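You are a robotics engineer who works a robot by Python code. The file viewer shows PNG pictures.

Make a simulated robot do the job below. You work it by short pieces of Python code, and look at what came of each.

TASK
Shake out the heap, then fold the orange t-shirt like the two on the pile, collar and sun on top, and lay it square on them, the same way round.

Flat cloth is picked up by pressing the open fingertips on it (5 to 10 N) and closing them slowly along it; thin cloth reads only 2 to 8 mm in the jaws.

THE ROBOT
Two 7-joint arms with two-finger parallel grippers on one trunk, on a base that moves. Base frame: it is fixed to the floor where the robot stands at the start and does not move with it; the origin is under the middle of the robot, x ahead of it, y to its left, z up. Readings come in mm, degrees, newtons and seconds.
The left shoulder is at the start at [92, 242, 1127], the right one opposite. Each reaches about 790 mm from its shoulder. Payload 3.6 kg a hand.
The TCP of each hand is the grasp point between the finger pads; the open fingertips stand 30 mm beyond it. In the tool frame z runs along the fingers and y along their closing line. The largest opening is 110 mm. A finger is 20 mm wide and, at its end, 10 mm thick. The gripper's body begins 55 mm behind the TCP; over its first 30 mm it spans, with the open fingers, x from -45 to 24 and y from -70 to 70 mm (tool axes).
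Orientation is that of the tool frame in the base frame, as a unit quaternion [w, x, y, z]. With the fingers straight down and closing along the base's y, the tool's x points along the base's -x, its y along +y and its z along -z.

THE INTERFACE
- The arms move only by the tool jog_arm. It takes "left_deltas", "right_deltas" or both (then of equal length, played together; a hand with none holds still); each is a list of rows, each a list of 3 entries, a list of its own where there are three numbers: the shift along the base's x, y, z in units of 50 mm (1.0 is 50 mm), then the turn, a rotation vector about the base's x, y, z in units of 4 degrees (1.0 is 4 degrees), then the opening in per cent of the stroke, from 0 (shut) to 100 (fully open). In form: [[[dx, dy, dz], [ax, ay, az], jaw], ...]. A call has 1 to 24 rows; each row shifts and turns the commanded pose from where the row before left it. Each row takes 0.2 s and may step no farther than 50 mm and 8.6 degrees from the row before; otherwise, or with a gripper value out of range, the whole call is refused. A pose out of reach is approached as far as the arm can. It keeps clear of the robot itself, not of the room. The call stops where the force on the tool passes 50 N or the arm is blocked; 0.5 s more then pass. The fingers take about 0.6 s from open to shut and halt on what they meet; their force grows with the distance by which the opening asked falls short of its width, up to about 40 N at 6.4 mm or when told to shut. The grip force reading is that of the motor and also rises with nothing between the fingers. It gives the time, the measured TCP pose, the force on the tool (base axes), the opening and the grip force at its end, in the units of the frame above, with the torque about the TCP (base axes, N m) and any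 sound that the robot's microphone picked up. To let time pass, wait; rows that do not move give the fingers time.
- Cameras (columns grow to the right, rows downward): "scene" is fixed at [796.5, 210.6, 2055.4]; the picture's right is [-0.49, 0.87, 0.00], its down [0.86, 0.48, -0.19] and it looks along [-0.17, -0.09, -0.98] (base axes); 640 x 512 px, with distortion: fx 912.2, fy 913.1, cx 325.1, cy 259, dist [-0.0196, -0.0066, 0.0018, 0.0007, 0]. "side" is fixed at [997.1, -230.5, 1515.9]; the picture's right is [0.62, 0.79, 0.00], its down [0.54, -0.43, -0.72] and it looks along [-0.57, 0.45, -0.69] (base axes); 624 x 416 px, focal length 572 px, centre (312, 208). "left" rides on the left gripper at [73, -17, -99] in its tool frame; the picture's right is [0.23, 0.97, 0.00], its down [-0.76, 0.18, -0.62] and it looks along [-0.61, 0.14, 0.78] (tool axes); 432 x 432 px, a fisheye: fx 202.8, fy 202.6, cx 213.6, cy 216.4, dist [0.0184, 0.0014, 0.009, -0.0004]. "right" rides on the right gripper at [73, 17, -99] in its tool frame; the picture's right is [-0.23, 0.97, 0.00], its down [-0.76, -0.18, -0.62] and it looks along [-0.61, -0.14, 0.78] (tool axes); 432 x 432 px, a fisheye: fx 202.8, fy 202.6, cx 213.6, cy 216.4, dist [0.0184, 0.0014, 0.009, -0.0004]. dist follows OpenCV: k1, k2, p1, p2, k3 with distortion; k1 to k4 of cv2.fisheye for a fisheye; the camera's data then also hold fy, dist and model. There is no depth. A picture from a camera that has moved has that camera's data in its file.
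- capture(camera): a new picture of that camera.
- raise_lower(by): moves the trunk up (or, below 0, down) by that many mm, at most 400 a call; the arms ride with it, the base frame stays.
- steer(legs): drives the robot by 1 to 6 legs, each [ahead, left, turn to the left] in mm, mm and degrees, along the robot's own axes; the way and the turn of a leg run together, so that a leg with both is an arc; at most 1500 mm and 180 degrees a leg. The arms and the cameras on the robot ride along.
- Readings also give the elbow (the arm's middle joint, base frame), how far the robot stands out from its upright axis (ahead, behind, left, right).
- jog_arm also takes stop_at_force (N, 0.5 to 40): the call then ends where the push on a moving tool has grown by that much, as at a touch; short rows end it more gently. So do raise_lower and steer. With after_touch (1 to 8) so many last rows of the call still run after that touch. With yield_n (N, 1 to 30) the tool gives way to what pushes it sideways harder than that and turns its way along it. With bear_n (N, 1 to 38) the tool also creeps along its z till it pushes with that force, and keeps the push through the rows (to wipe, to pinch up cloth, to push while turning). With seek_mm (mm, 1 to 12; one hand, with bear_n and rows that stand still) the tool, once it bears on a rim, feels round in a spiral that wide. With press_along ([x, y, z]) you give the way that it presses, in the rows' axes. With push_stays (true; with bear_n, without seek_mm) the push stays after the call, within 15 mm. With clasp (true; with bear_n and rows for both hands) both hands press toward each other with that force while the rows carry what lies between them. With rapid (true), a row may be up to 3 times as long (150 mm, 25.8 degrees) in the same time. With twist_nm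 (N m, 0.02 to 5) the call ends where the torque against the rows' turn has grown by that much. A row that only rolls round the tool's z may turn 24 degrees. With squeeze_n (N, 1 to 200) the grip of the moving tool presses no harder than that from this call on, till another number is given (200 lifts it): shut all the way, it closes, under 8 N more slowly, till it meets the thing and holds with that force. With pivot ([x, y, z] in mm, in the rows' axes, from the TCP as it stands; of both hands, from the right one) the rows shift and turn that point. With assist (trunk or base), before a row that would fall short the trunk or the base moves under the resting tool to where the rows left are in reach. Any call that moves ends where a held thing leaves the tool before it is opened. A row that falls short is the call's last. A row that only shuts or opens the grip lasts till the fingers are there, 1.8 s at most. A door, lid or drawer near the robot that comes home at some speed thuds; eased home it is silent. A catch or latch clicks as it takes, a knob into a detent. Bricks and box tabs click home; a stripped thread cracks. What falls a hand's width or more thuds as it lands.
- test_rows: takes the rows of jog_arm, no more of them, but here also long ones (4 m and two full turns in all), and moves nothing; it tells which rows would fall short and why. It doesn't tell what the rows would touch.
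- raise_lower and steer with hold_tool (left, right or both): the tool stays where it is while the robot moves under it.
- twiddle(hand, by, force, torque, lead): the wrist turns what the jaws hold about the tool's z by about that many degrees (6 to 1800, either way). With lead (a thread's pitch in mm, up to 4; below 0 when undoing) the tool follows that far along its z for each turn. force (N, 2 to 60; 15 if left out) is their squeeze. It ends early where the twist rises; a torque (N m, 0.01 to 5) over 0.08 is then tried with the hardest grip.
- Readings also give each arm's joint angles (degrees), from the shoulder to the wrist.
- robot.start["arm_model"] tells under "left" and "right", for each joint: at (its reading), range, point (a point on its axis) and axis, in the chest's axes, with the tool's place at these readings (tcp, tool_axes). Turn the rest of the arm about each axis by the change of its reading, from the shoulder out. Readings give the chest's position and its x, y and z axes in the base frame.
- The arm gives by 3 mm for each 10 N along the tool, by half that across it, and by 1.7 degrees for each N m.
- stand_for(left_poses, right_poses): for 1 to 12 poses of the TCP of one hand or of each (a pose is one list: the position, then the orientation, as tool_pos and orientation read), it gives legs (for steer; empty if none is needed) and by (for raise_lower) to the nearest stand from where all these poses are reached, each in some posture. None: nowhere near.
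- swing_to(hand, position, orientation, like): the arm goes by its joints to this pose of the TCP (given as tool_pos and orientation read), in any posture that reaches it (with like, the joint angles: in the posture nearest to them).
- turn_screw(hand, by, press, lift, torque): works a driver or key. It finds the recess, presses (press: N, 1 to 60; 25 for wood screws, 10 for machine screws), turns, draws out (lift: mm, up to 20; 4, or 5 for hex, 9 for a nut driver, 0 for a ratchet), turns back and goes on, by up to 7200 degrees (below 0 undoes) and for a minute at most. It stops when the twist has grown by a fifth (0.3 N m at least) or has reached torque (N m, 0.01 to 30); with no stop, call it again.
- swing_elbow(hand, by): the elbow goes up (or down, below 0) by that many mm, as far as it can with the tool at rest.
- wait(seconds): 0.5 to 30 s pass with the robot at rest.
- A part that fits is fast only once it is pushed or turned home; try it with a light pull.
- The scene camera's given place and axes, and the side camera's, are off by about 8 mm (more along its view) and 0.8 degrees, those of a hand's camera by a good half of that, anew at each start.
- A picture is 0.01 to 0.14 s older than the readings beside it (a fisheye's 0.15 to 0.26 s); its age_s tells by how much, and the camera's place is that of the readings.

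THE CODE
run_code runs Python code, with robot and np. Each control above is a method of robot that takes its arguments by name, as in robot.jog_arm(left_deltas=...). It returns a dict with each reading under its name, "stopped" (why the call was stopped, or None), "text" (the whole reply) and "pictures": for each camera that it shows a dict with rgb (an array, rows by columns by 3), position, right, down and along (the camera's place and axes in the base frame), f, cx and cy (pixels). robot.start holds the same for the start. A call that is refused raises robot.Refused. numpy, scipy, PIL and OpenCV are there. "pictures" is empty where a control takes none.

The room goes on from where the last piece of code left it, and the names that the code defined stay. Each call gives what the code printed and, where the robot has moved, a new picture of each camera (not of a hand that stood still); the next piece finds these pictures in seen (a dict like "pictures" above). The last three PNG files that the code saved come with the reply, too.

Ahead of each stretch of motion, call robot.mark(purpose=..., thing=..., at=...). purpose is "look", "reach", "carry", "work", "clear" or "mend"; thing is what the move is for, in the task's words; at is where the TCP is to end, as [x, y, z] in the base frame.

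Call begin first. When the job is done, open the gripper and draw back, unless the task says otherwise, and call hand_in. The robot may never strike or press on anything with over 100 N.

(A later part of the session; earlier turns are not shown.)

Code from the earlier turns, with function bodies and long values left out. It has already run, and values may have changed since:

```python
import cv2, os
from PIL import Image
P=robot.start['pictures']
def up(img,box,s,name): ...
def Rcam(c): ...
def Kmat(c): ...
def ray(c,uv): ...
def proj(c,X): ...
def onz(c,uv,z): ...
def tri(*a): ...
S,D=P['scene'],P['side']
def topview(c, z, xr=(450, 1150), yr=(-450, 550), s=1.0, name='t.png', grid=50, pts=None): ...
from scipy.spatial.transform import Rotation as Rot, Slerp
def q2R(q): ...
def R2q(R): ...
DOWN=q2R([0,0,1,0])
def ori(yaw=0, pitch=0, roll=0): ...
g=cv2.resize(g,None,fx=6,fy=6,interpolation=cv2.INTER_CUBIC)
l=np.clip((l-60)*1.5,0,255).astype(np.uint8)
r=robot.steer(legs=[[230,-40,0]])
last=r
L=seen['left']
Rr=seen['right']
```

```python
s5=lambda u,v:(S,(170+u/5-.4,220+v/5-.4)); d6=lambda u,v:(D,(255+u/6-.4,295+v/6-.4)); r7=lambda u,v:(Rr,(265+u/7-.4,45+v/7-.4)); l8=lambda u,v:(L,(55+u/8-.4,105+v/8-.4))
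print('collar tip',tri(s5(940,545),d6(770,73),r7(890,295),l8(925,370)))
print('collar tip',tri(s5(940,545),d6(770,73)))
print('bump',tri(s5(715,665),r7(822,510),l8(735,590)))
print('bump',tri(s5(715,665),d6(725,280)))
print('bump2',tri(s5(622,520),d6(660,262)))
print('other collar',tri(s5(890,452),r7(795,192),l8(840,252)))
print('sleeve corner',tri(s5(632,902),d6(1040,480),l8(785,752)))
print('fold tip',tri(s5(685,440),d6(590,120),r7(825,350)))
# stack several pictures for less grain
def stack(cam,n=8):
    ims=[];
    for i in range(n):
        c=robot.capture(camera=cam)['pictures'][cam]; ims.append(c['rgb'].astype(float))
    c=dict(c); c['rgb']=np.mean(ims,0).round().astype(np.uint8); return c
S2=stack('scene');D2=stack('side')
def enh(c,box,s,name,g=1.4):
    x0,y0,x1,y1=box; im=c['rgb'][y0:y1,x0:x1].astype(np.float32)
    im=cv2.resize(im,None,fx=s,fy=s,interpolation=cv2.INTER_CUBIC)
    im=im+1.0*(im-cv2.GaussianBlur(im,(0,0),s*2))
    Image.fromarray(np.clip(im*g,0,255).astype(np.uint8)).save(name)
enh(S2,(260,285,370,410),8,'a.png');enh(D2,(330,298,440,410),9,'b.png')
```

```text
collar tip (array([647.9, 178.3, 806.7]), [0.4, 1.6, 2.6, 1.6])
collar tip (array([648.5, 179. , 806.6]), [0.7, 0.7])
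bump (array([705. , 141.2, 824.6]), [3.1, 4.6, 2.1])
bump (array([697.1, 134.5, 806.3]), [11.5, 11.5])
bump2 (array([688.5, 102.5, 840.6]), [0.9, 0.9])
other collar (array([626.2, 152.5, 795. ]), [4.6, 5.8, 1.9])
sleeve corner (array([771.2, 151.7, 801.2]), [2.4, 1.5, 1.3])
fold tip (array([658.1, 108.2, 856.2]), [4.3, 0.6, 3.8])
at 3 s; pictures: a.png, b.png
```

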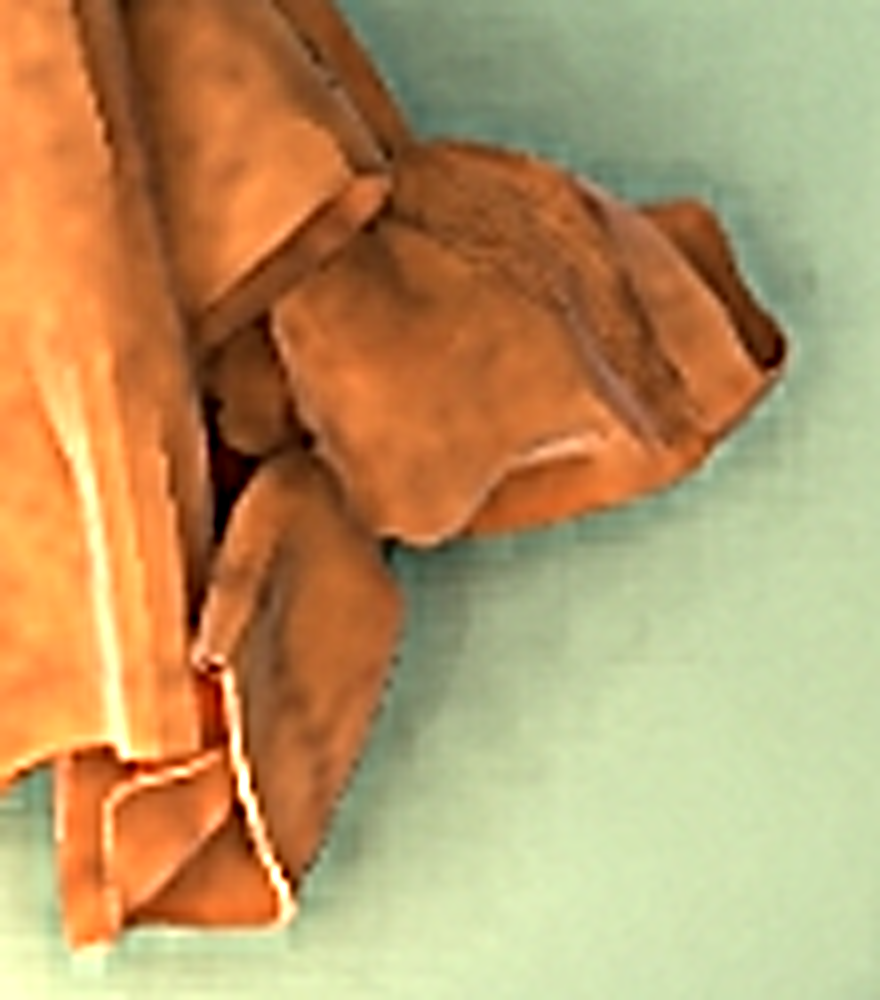

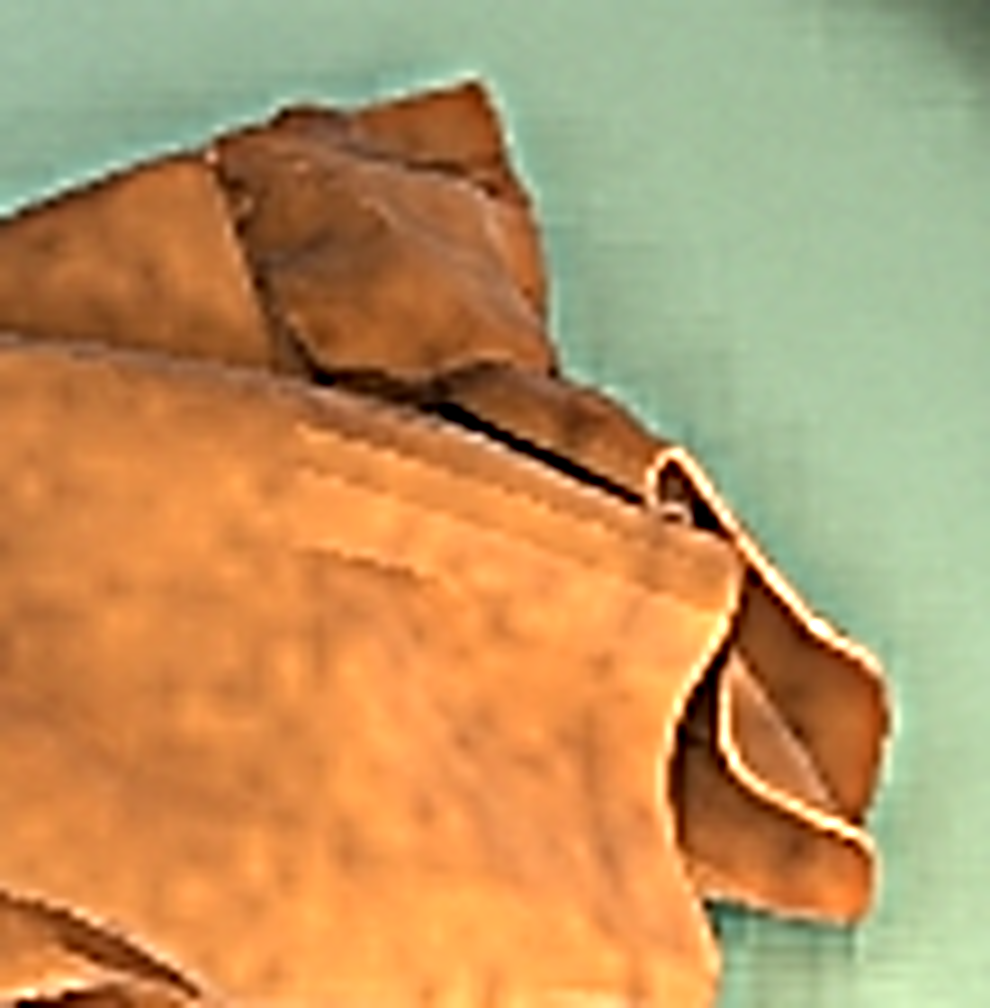

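```python
print(onz(S,[(260+u/8-.44,285+v/8-.44) for u,v in [(790,355),(700,465),(590,510),(470,540),(390,545),(403,600),(295,915)]],800).round(0))
JAW={'left':100.,'right':100.}
def pose(h,r=None):
    r=r or last
    return np.array(r[h+'_tool_pos'],float),q2R(r[h+'_orientation'])
def mkrows(left=None,right=None,step=42,astep=8.0,ns=None,start=None,ease=False):
    W={'left':left,'right':right}; W={k:v for k,v in W.items() if v}
    m=len(next(iter(W.values()))); out={k:[] for k in W}
    cur={k:(start[k] if start else pose(k)+(JAW[k],)) for k in W}
    for i in range(m):
        tg={}
        n=1
        for k in W:
            p,R,j=W[k][i]
            p=cur[k][0] if p is None else np.array(p,float); R=cur[k][1] if R is None else R; j=cur[k][2] if j is None else j
            tg[k]=(p,R,j)
            n=max(n,int(np.ceil(np.linalg.norm(p-cur[k][0])/step)),int(np.ceil(np.degrees((R*cur[k][1].inv()).magnitude())/astep)))
        if ns and ns[i]: n=max(n,ns[i])
        for k in W:
            p,R,j=tg[k]; dp=(p-cur[k][0])/n/50; dr=np.degrees((R*cur[k][1].inv()).as_rotvec())/n/4
            for t in range(n): out[k].append([dp.tolist(),dr.tolist(),float(cur[k][2]+(j-cur[k][2])*(t+1)/n)])
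            cur[k]=tg[k]
    return out
def brief(r):
    print('t',r['time'],'stopped',r['stopped'])
    for h in ('left','right'):
        if h+'_tool_pos' in r:
            R=q2R(r[h+'_orientation'])
            print(h,r[h+'_tool_pos'],'z',R.apply([0,0,1]).round(2),'y',R.apply([0,1,0]).round(2),'F',r[h+'_wrist_force'],'open',r[h+'_opening'],'grip',r[h+'_finger_force'],'q',r[h+'_joint angles'],'elb',r[h+'_elbow'])
    ex=[l for l in r['text'].split('\n') if not l.startswith(('left_','right_','time','stands','chest axes'))]
    print(' | '.join(ex))
def play(rows,quiet=False,**kw):
    global last
    n=len(next(iter(rows.values())))
    for a in range(0,n,24):
        r=robot.jog_arm(**{k+'_deltas':v[a:a+24] for k,v in rows.items()},**kw)
        last={**last,**r}
        for k,v in rows.items(): JAW[k]=v[a:a+24][-1][2]
        if r['stopped']: break
    if not quiet: brief(r)
    return r
def go(left=None,right=None,step=42,astep=8.0,ns=None,quiet=False,**kw):
    return play(mkrows(left,right,step,astep,ns),quiet=quiet,**kw)
def test(left=None,right=None,step=400,astep=45):
    rows=mkrows(left,right,step,astep)
    print(robot.test_rows(**{k+'_deltas':v for k,v in rows.items()})['text'])
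test(right=[((692,120,950),ori(-33),50),((692,150,820),None,None),((692,150,1000),None,None),((720,0,1200),ori(-90),None),((720,0,1340),ori(-90),None)],
     left=[((600,330,1090),ori(-40),100),(None,None,None),((620,330,1090),ori(-70),100),((680,300,1090),ori(-90,0,-45),None),((700,200,1090),ori(-90,0,-90),None)])
```

```text
[[647. 180. 800.]
 [671. 175. 800.]
 [687. 162. 800.]
 [702. 147. 800.]
 [709. 135. 800.]
 [716. 142. 800.]
 [772. 152. 800.]]
left hand would fall short: row 5, 6 (row 5: joint 5 at its end (1 is at the shoulder); short by 15.0 mm and 11.0 degrees; another posture of the arm reaches the last pose; with assist the robot looks for a place from which the rows are in reach)
right hand would fall short: row 2, 3, 6 (row 2: joint 2 at its end (1 is at the shoulder); short by 27.0 mm and 0.0 degrees; the last pose is in reach with the trunk moved by 100.0 mm; with assist the robot looks for a place from which the rows are in reach)
at 3 s; pictures: scene, side
```

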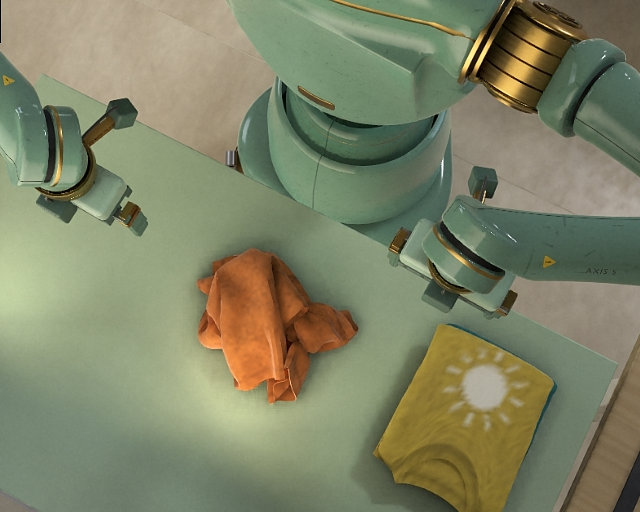

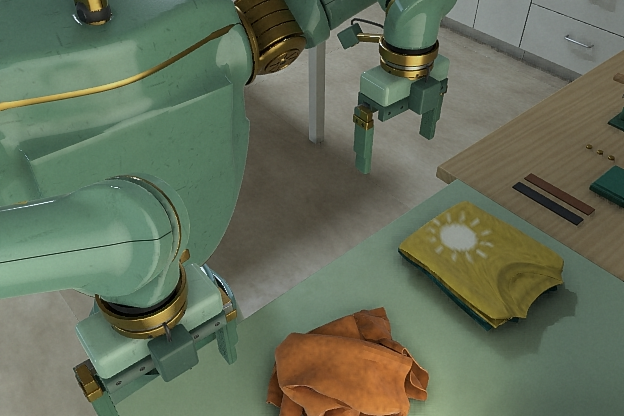

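```python
def tilt(R,ax,a): return R*Rot.from_euler(ax,a,degrees=True)
for nm,R in [('y+15',tilt(ori(-33),'y',15)),('y-15',tilt(ori(-33),'y',-15)),('y+25',tilt(ori(-33),'y',25)),('y-25',tilt(ori(-33),'y',-25)),('roll15',ori(-33,0,15)),('yaw-45 y+15',tilt(ori(-45),'y',15)),('yaw-45 y+25',tilt(ori(-45),'y',25))]:
    print(nm,R.apply([0,0,1]).round(2))
    test(right=[((690,120,950),R,50),((690,148,880),None,None),((690,148,820),None,None),((692,150,1000),None,None)],step=60,astep=15)
print(robot.stand_for(right_poses=[[690,148,820]+R2q(ori(-45))])['text'])
```

```text
y+15 [-0.22  0.14 -0.97]
every row is in reach
y-15 [ 0.22 -0.14 -0.97]
right hand would fall short: row 6, 7, 8, 9, 10, 11, 12 (row 6: joint 2 at its end (1 is at the shoulder); short by 5.0 mm and 0.0 degrees; no clear posture reaches the last pose from here; it does with the base 71.0 mm ahead and 71.0 to the left; it does with the tool turned by [14.0, 3.0, 3.0] degrees about the base axes; with assist the robot looks for a place from which the rows are in reach)
y+25 [-0.35  0.23 -0.91]
every row is in reach
y-25 [ 0.35 -0.23 -0.91]
right hand would fall short: row 5, 6, 7, 8, 9, 10, 11, 12 (row 5: the arm would meet the other arm; short by 23.0 mm and 3.0 degrees; no clear posture reaches the last pose from here; it does with the base 71.0 mm ahead and 71.0 to the left; it does with the tool turned by [14.0, 4.0, 5.0] degrees about the base axes; with assist the robot looks for a place from which the rows are in reach)
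roll15 [ 0.    0.26 -0.97]
every row is in reach
yaw-45 y+15 [-0.18  0.18 -0.97]
every row is in reach
yaw-45 y+25 [-0.3   0.3  -0.91]
every row is in reach
legs: [[75.0, 75.0, 0.0]]
by: 0.0
at 3 s; pictures: scene, side
```

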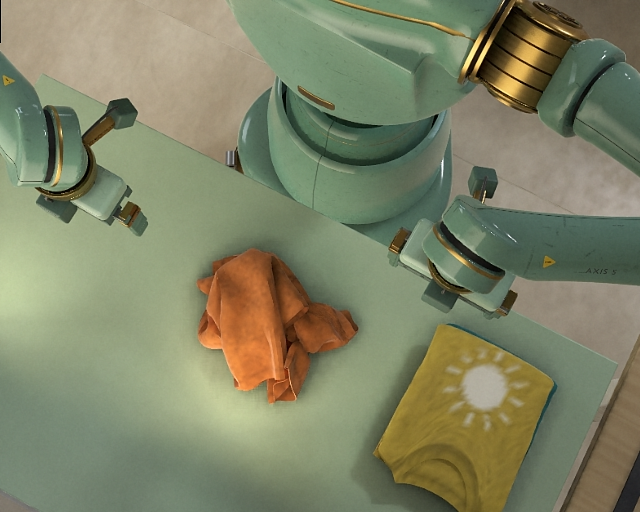

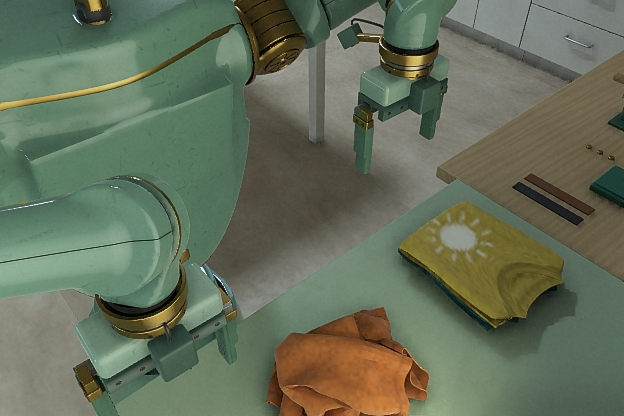

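```python
Rg=tilt(ori(-45),'y',15); zg=Rg.apply([0,0,1])
tip=np.array([697,147,790.]); G=tip-30*zg
robot.mark(purpose="reach",thing="orange t-shirt (shoulder)",at=G.tolist())
go(right=[(G-zg*130+[0,-20,0],Rg,46),(G-zg*70,None,None)],left=[((610,330,1090),ori(-40),100),(None,None,None)],ns=[0,2])
up(seen['right']['rgb'],(110,60,330,280),4,'a.png')
```

```text
t 5.7 stopped None
left [609.3, 331.1, 1089.9] z [ 0. -0. -1.] y [ 0.64  0.76 -0.  ] F [-0.2, 0.0, 0.3] open 109.9 grip 0.1 q [148.9, 77.2, -111.4, 120.3, 161.7, -134.6, 53.9] elb [392.9, 502.1, 1190.1]
right [714.1, 129.0, 886.7] z [-0.18  0.18 -0.97] y [ 0.71  0.71 -0.  ] F [-0.3, -0.2, 0.0] open 51.1 grip 0.0 q [99.8, -17.3, -100.4, 50.2, -97.7, 90.4, -97.0] elb [613.0, -158.1, 1112.0]
left joints allow a turn about the tool's z of: [230.0, -120.0] | right joints allow a turn about the tool's z of: [270.0, -70.0] | trunk travel left (down, up): [-244.0, 519.0] | robot x, y, heading: [233.0, -40.8, 0.3] | chest position: [304.3, -38.7, 1130.6]
at 6 s; pictures: scene, right, left, side, a.png
```

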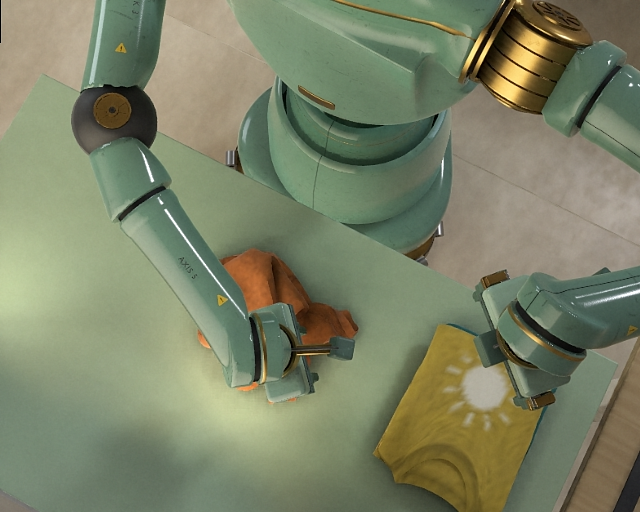

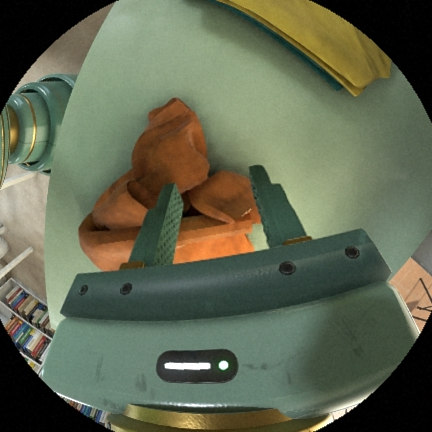

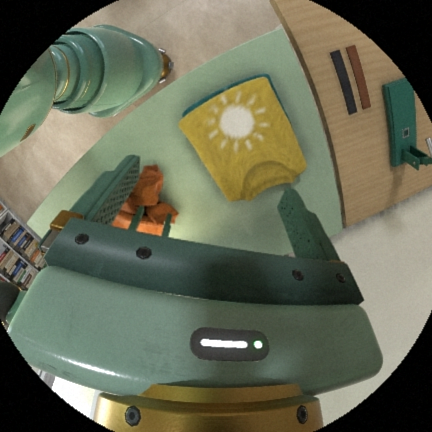

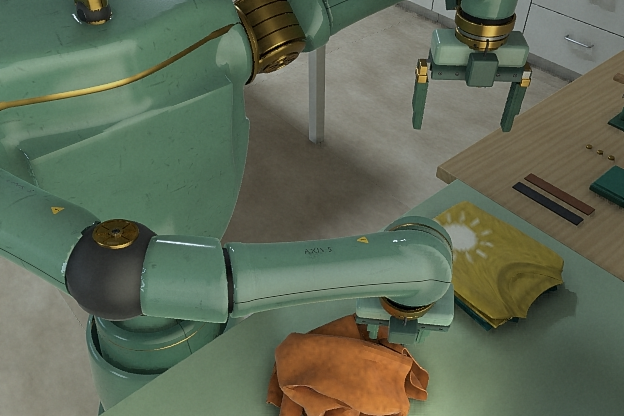

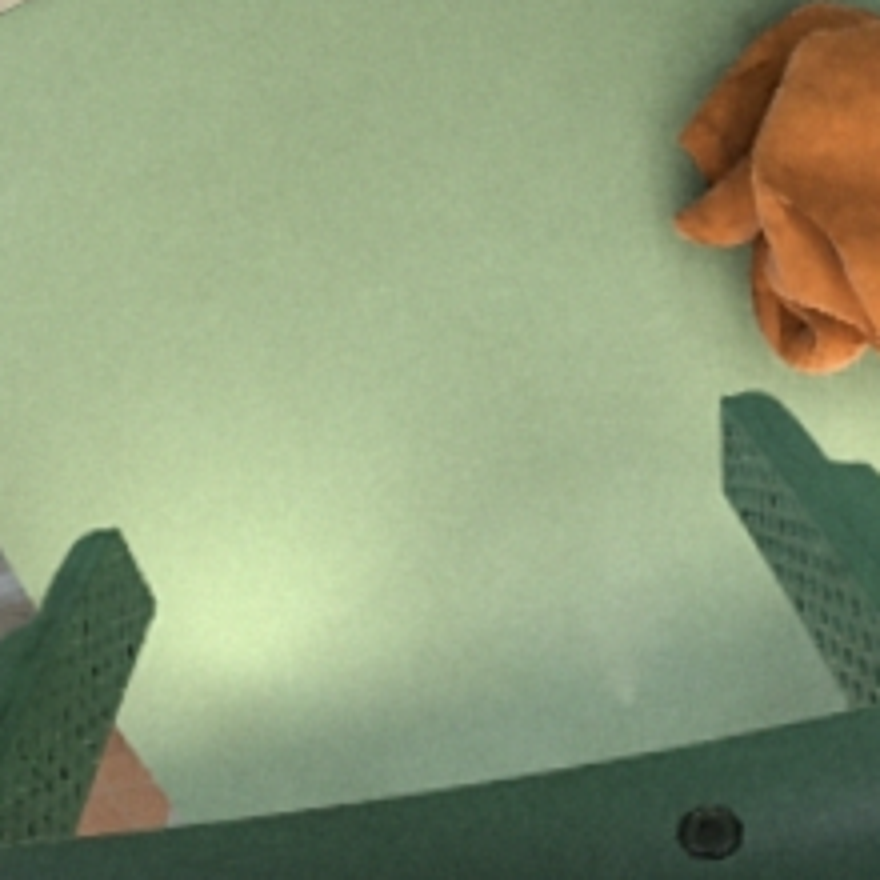

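```python
def show(c,box,s,name,pts=None,g=1.2,lab=False):
    x0,y0,x1,y1=box; im=c['rgb'][y0:y1,x0:x1].astype(np.float32)
    im=cv2.resize(im,None,fx=s,fy=s,interpolation=cv2.INTER_CUBIC)
    im=im+0.5*(im-cv2.GaussianBlur(im,(0,0),s*2))
    im=np.ascontiguousarray(np.clip(im*g,0,255).astype(np.uint8))
    if pts is not None:
        for i,(u,v) in enumerate(proj(c,pts)):
            q=(int((u-x0+.5)*s),int((v-y0+.5)*s)); cv2.circle(im,q,4,(0,0,255),2)
            if lab: cv2.putText(im,str(i),(q[0]+5,q[1]),0,0.5,(0,0,255),1)
    Image.fromarray(im).save(name)
yg=Rg.apply([0,1,0])
show(seen['right'],(90,80,290,260),5,'a.png',[tip,tip+25*yg,tip-25*yg,[648,178,807],[705,141,825],[771,152,801]],lab=True)
show(seen['left'],(100,150,200,245),8,'b.png',[tip,tip+25*yg,tip-25*yg,[648,178,807],[705,141,825],[771,152,801]],lab=True)
```

```text
at 6 s; pictures: a.png, b.png
```

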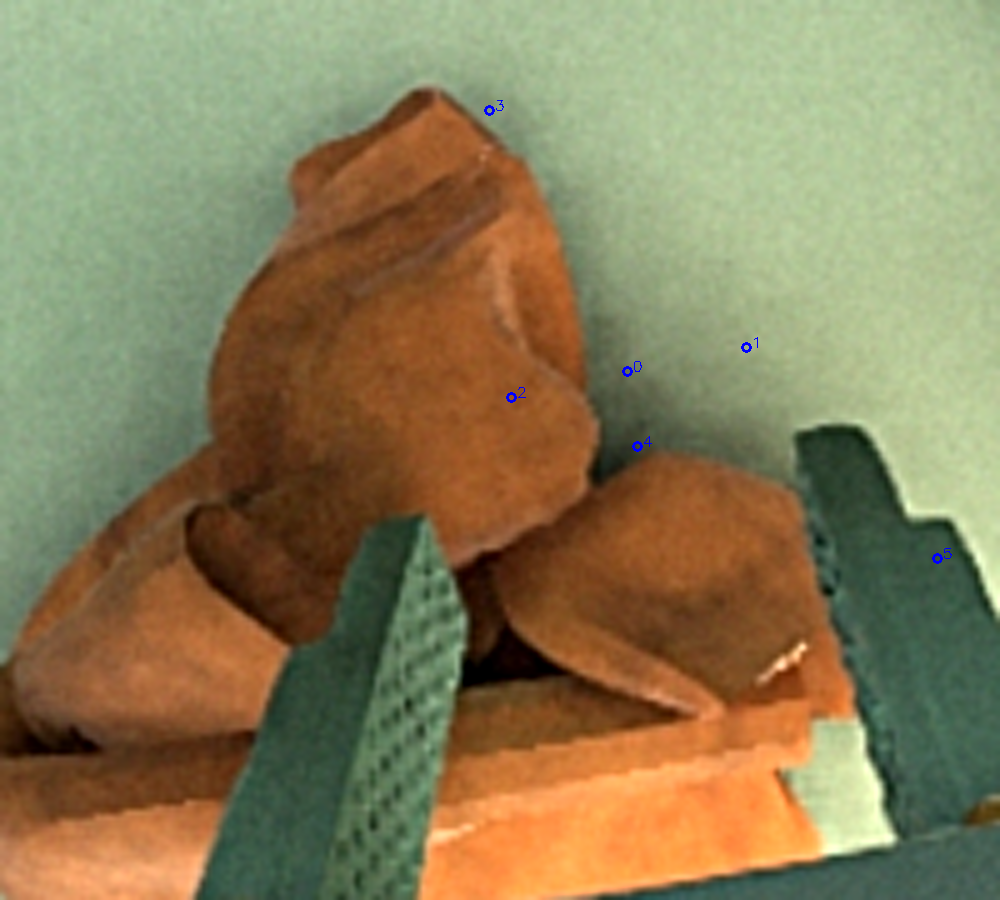

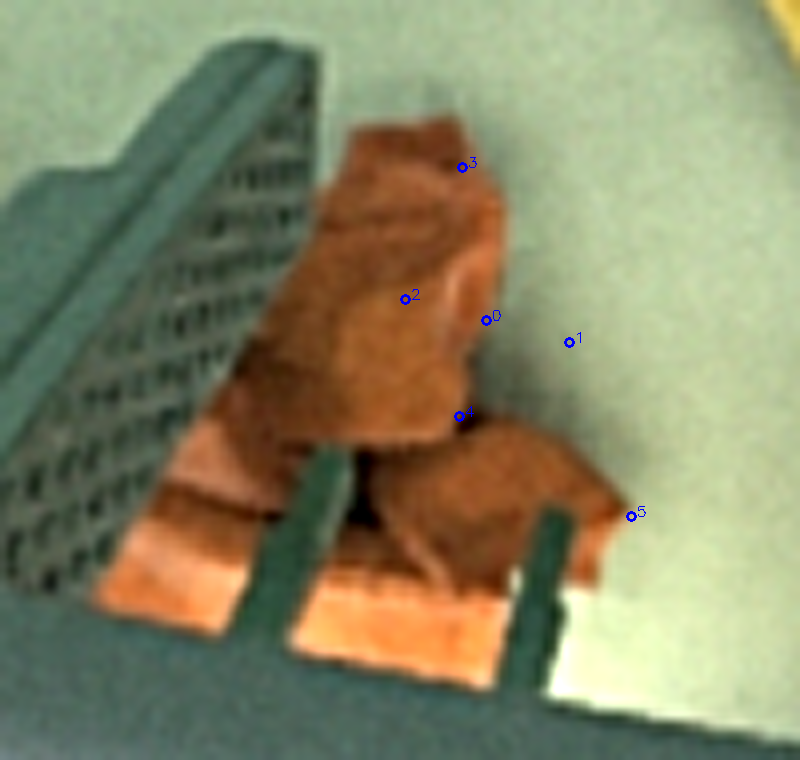

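```python
tip2=tip-11*yg+np.array([2,-2,0]); G=tip2-30*zg
robot.mark(purpose="reach",thing="orange t-shirt (shoulder)",at=G.tolist())
go(right=[(G-zg*45,Rg,50),(G-zg*16,None,None)],step=30,quiet=True)
r=go(right=[(G+zg*10,Rg,50)],step=5,stop_at_force=5)
def pinch(hs,n=6,bear=6,j=0):
    rows={h:[[[0,0,0],[0,0,0],float(JAW[h]+(j-JAW[h])*(i+1)/n)] for i in range(n)]+[[[0,0,0],[0,0,0],float(j)]] for h in hs}
    return play(rows,**({'bear_n':bear} if bear else {}))
if r['stopped']: pinch(['right'])
```

```text
t 7.6 stopped stopped in row 2 (right hand): the force on the tool changed by as much as was asked; the commanded pose now lies on the row's line, as far along as the tool got
left [608.9, 331.0, 1090.1] z [ 0. -0. -1.] y [ 0.64  0.76 -0.  ] F [-0.1, 0.0, 0.0] open 109.9 grip 0.0 q [148.9, 77.2, -111.4, 120.3, 161.7, -134.6, 54.0] elb [392.9, 502.1, 1190.1]
right [699.8, 128.1, 838.3] z [-0.19  0.17 -0.97] y [ 0.71  0.71 -0.01] F [0.6, -0.7, 6.1] open 55.1 grip 0.1 q [94.6, -17.2, -102.8, 51.7, -99.4, 85.5, -93.6] elb [611.0, -159.2, 1085.1]
right joints allow a turn about the tool's z of: [270.0, -80.0] | trunk travel left (down, up): [-244.0, 519.0] | robot x, y, heading: [233.0, -40.8, 0.3] | chest position: [304.1, -38.5, 1130.7] | stopped in row 2 (right hand): the force on the tool changed by as much as was asked; the commanded pose now lies on the row's line, as far along as the tool got
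t 10.6 stopped None
left [609.0, 331.1, 1089.9] z [ 0. -0. -1.] y [ 0.64  0.76 -0.  ] F [0.1, 0.0, 0.2] open 109.9 grip 0.0 q [148.9, 77.2, -111.4, 120.3, 161.6, -134.6, 53.9] elb [392.9, 502.1, 1190.1]
right [700.0, 129.2, 835.1] z [-0.18  0.18 -0.97] y [0.71 0.7  0.  ] F [-0.3, -1.2, 6.0] open 6.7 grip 35.3 q [94.0, -17.0, -102.7, 51.9, -99.5, 84.6, -93.2] elb [610.8, -160.0, 1081.9]
right joints allow a turn about the tool's z of: [270.0, -80.0] | trunk travel left (down, up): [-244.0, 519.0] | robot x, y, heading: [233.0, -40.8, 0.3] | chest position: [304.1, -38.3, 1130.7]
at 11 s; pictures: scene, right, side
```

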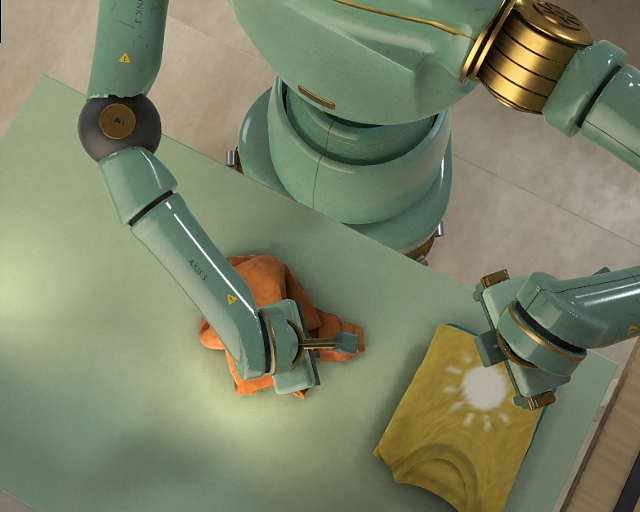

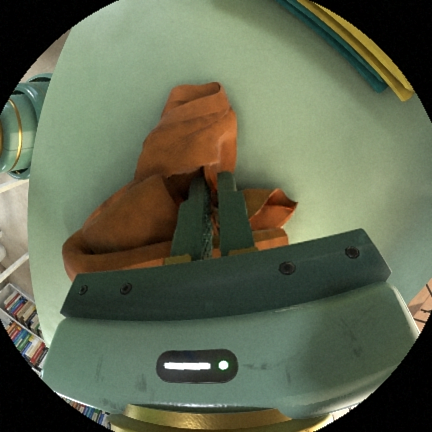

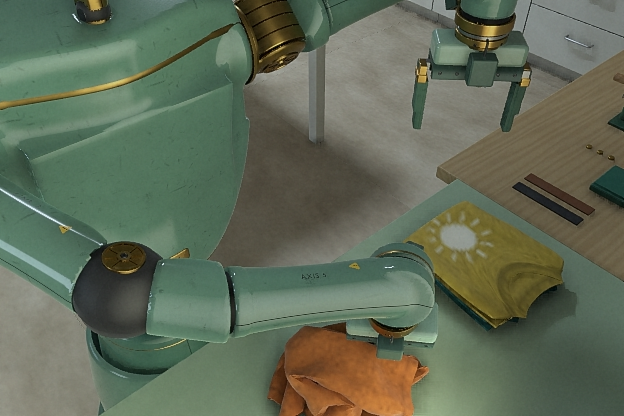

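```python
for p in (30,45,60):
    print('pitch',p)
    test(right=[((705,110,960),None,None),((720,40,1150),ori(-70,p/2),None),((730,20,1330),ori(-90,p),None)],step=60,astep=15)
for yaw in (-90,90):
  for pit,rol in ((0,-60),(45,-45),(0,-85),(60,0)):
    print('left',yaw,pit,rol,ori(yaw,pit,rol).apply([0,0,1]).round(2))
    test(left=[((680,260,1090),ori(yaw,pit,rol),None),((730,100,1080),None,None)],step=60,astep=15)
```

```text
pitch 30
every row is in reach
pitch 45
every row is in reach
pitch 60
every row is in reach
left -90 0 -60 [ 0.   -0.87 -0.5 ]
left hand would fall short: row 6 (row 6: joint 5 at its end (1 is at the shoulder); short by 3.0 mm and 2.0 degrees; another posture of the arm reaches the last pose; with assist the robot looks for a place from which the rows are in reach)
left -90 45 -45 [ 0.71 -0.5  -0.5 ]
left hand would fall short: row 7, 8 (row 7: the arm would meet the other arm; short by 3.0 mm and 0.0 degrees; the last pose is in reach with the trunk moved by -50.0 mm; with assist the robot looks for a place from which the rows are in reach)
left -90 0 -85 [-0.   -1.   -0.09]
left hand would fall short: row 5, 7 (row 5: joint 5 at its end (1 is at the shoulder); short by 11.0 mm and 11.0 degrees; another posture of the arm reaches the last pose; with assist the robot looks for a place from which the rows are in reach)
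left -90 60 0 [ 0.87  0.   -0.5 ]
left hand would fall short: row 5, 6, 7, 8, 9 (row 5: joint 4 at its end (1 is at the shoulder); short by 12.0 mm and 9.0 degrees; the last pose is in reach with the trunk moved by -50.0 mm; with assist the robot looks for a place from which the rows are in reach)
left 90 0 -60 [ 0.   -0.87 -0.5 ]
left hand would fall short: row 2, 3, 4, 5, 6, 7, 8, 9, 10, 11, 12, 13 (row 2: joint 1, 5 at its end (1 is at the shoulder); short by 7.0 mm and 11.0 degrees; another posture of the arm reaches the last pose; with assist the robot looks for a place from which the rows are in reach)
left 90 45 -45 [ 0.71 -0.5  -0.5 ]
left hand would fall short: row 12, 13, 14 (row 12: joint 7 at its end (1 is at the shoulder); short by 35.0 mm and 0.0 degrees; the last pose is in reach with the trunk moved by -50.0 mm; with assist the robot looks for a place from which the rows are in reach)
left 90 0 -85 [ 0.   -1.   -0.09]
left hand would fall short: row 2, 3, 4, 5, 6, 7, 8, 9, 10, 11, 12, 13 (row 2: joint 1, 5 at its end (1 is at the shoulder); short by 11.0 mm and 16.0 degrees; another posture of the arm reaches the last pose; with assist the robot looks for a place from which the rows are in reach)
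left 90 60 0 [ 0.87  0.   -0.5 ]
left hand would fall short: row 9, 10, 11, 12, 13 (row 9: joint 4 at its end (1 is at the shoulder); short by 10.0 mm and 14.0 degrees; the last pose is in reach with the trunk moved by -50.0 mm; with assist the robot looks for a place from which the rows are in reach)
at 11 s; pictures: scene, side
```

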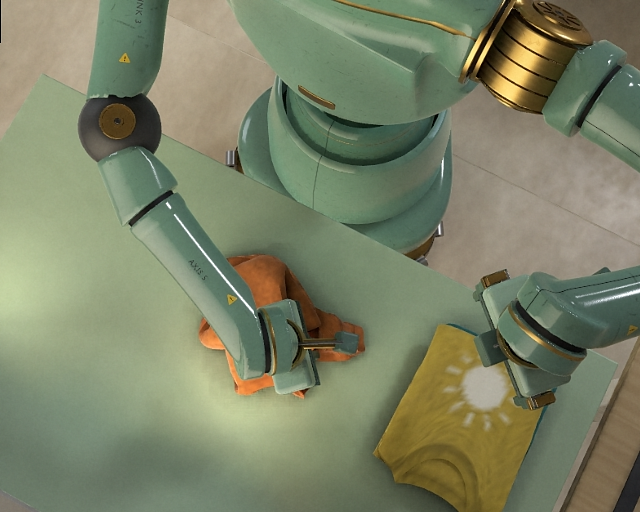

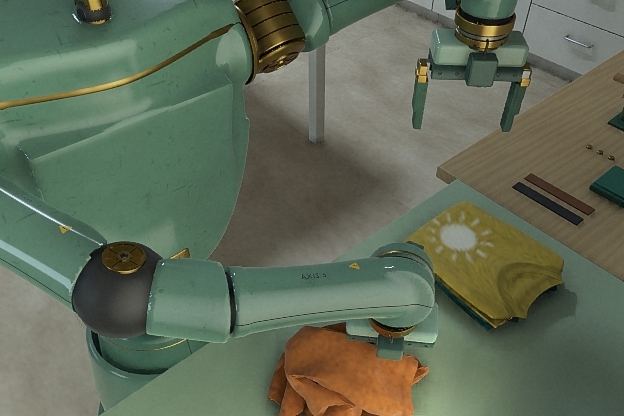

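```python
robot.mark(purpose="work",thing="orange t-shirt (lift the heap to shake it out)",at=[730,0,1330])
go(right=[((702,124,860),None,0),((705,105,960),None,None),((720,40,1150),ori(-70,15),None),((730,0,1330),ori(-90,30),None)],
   left=[((612,330,1090),ori(-45),100),((625,330,1090),ori(-60,0,-5),100),((660,320,1090),ori(-80,0,-25),90),((700,290,1090),ori(-90,0,-50),80)],step=40)
```

```text
t 14.6 stopped None
left [681.0, 305.1, 1089.0] z [ 0.02 -0.61 -0.79] y [ 1.    0.08 -0.04] F [-0.2, 0.0, 0.2] open 91.0 grip 0.0 q [82.7, 73.4, -45.4, 99.7, 163.7, -120.3, -9.7] elb [430.0, 496.9, 1110.8]
right [725.6, 16.2, 1256.8] z [ 0.41  0.01 -0.91] y [0.9  0.14 0.41] F [-0.1, 0.3, -0.2] open 6.7 grip 33.8 q [148.6, -1.1, -95.9, 67.5, -103.3, 112.9, -66.6] elb [539.0, -244.1, 1351.9]
left hand out of reach, approached as far as the arm can: row 13 (row 13: joint 5 at its end (1 is at the shoulder); short by 5.0 mm and 2.0 degrees) | left joints allow a turn about the tool's z of: [160.0, -190.0] | right joints allow a turn about the tool's z of: [260.0, -100.0] | trunk travel left (down, up): [-244.0, 519.0] | robot x, y, heading: [233.0, -40.8, 0.3] | chest position: [304.6, -38.3, 1130.6]
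at 15 s; pictures: scene, right, left, side
```

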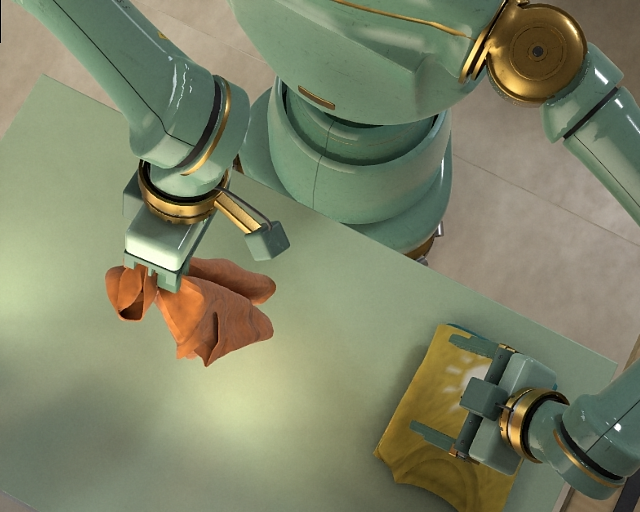

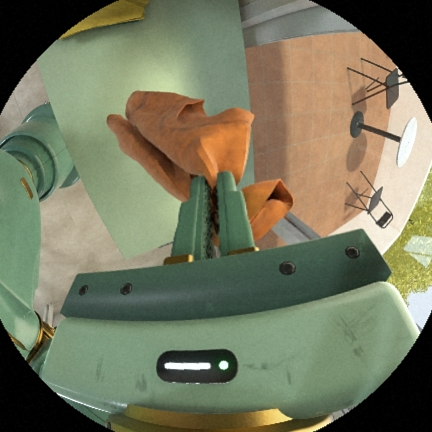

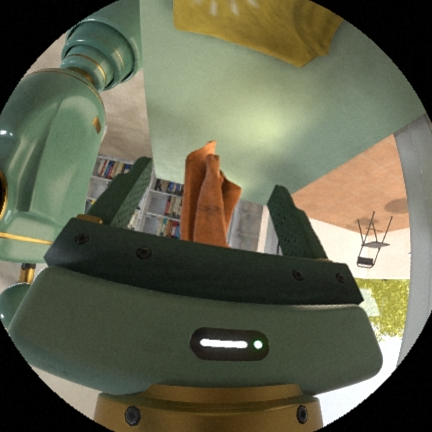

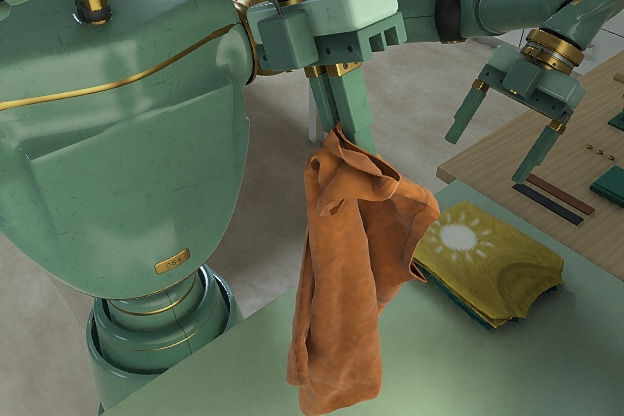

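```python
S3=stack('scene',5);D3=stack('side',5);L3=stack('left',5);R3=stack('right',5)
show(D3,(270,110,460,416),4,'a.png',g=1.4)
show(S3,(95,245,290,375),6,'b.png')
show(R3,(95,75,305,255),5,'c.png')
```

```text
at 17 s; pictures: a.png, b.png, c.png
```

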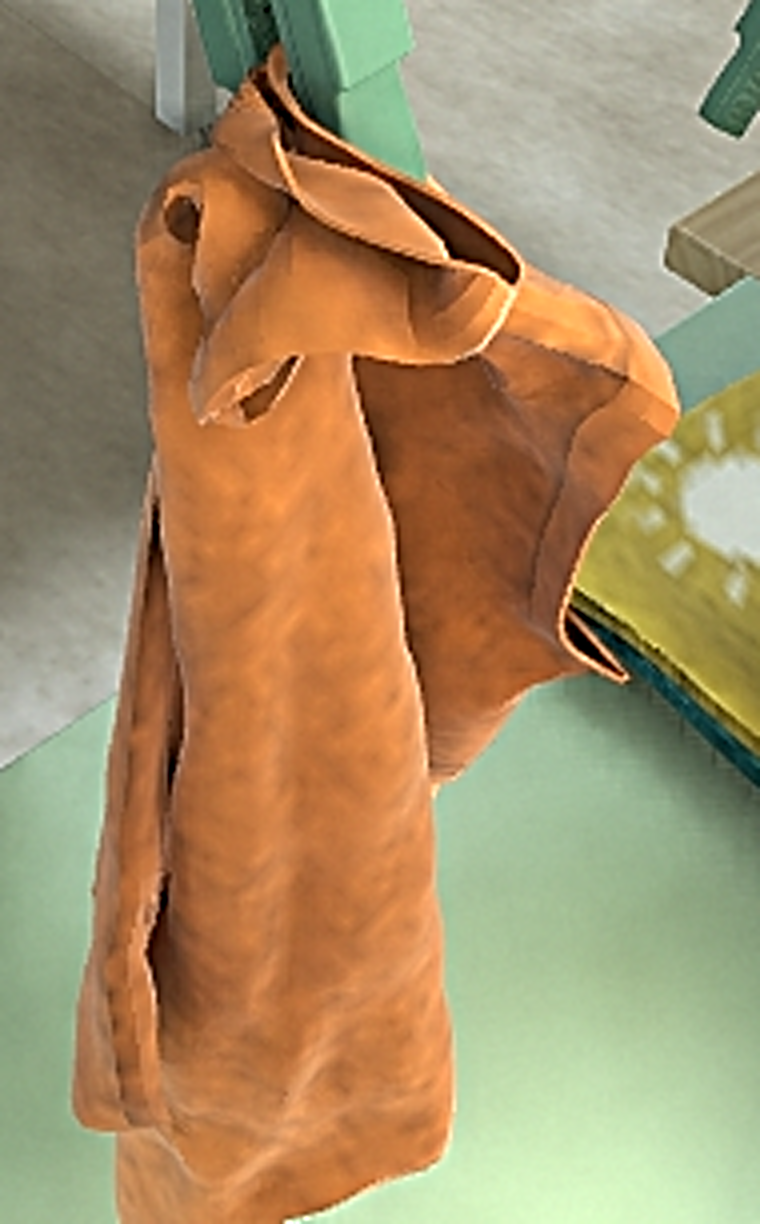

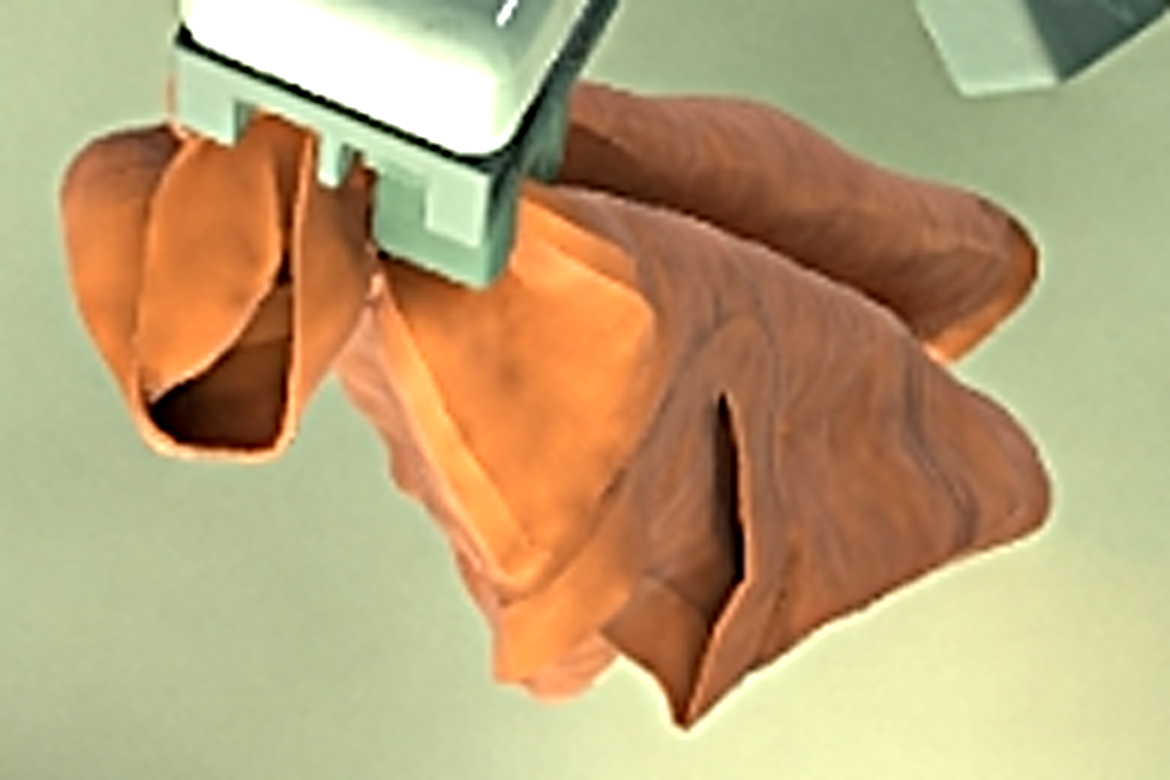

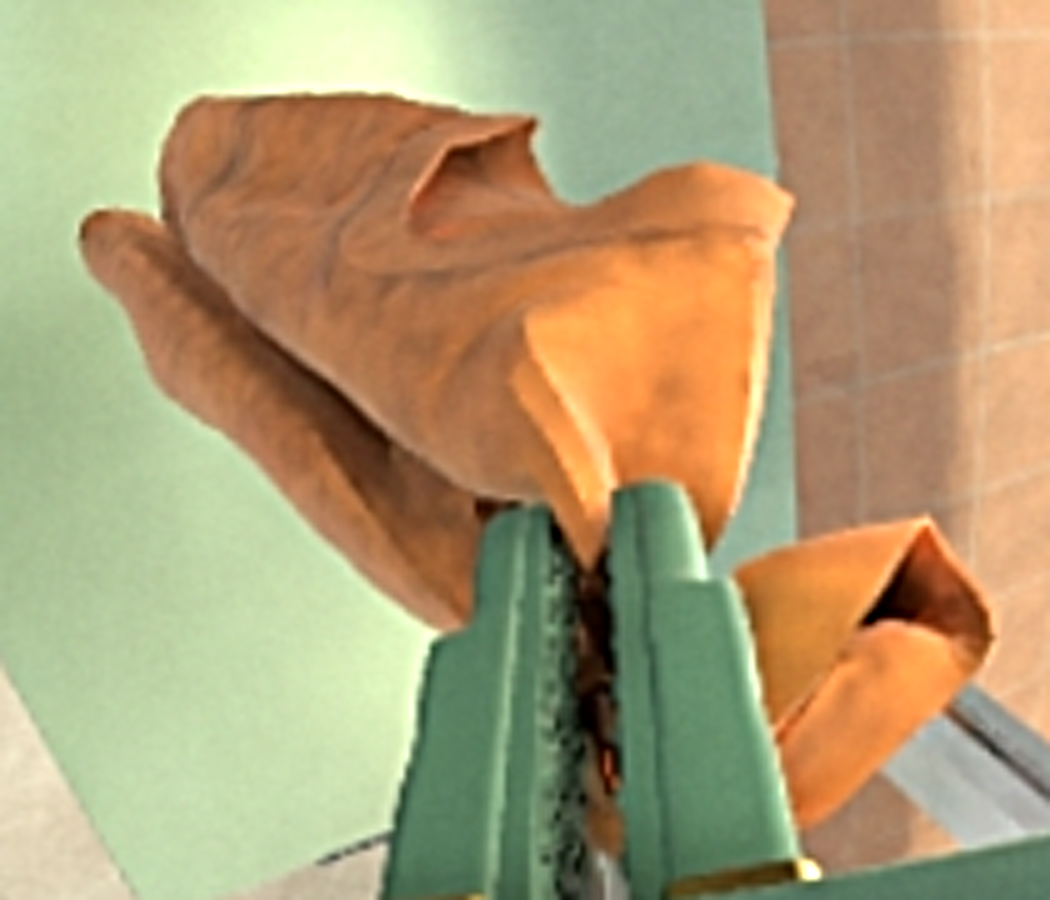

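```python
show(L3,(160,125,270,260),7,'a.png')
```

```text
at 17 s; pictures: a.png
```

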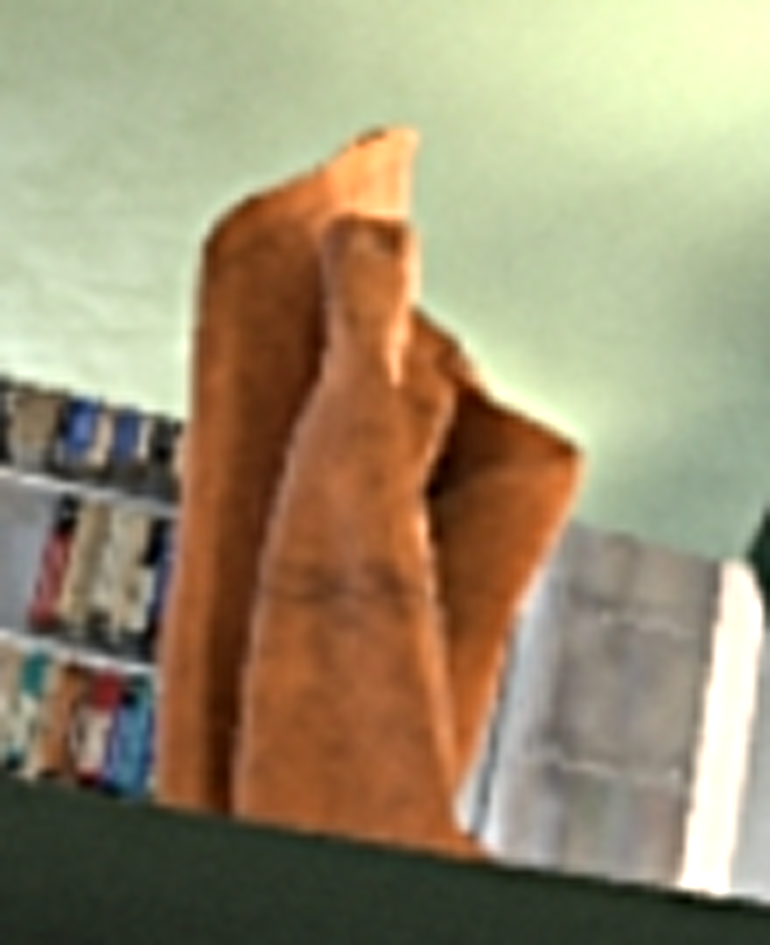

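```python
def V(c,box,s): return lambda u,v:(c,(box[0]+u/s-.5,box[1]+v/s-.5))
s_=V(S3,(95,245),6);d_=V(D3,(270,110),4);r_=V(R3,(95,75),5);l_=V(L3,(160,125),7)
c2=tri(s_(685,727),d_(627,680),r_(535,120));print('collar tip2',c2)
c1=tri(s_(500,682),d_(680,425),r_(795,200));print('collar tip1',c1)
sh=tri(s_(975,545),r_(270,97));print('shoulder',sh)
sh2=tri(s_(975,545),l_(440,590));print('shoulder',sh2)
sl=tri(s_(1048,490),l_(370,215),r_(180,110));print('sleeve tip',sl)
print('hem low',tri(l_(415,128),s_(345,375)))
print('hem corner?',tri(l_(582,455),s_(550,700),d_(450,1160)))
print('hem fold',tri(l_(205,245),s_(1035,255),r_(85,225)))
pts=[c2[0],c1[0],sh[0],sh2[0],sl[0]]
show(D3,(270,110,460,416),3,'a.png',pts,g=1.4,lab=True)
show(L3,(160,125,270,260),6,'b.png',pts,lab=True)
show(R3,(95,75,305,255),4,'c.png',pts,lab=True)
```

```text
collar tip2 (array([ 790.3,   68.8, 1089.5]), [2.6, 1.3, 2.6])
collar tip1 (array([ 800.1,   55.5, 1190.6]), [2.3, 0.7, 2.0])
shoulder (array([733.8,  84.8, 988.8]), [0.6, 0.6])
shoulder (array([ 738.3,   88. , 1013.8]), [2.8, 2.8])
sleeve tip (array([707.5,  84.7, 910.3]), [5.0, 3.4, 3.0])
hem low (array([ 750.5, -101.2,  740.7]), [8.3, 8.3])
hem corner? (array([800.4,  18.4, 933.3]), [1.8, 0.9, 1.8])
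hem fold (array([664.3,  54. , 916.5]), [1.6, 6.7, 5.2])
at 17 s; pictures: a.png, b.png, c.png
```

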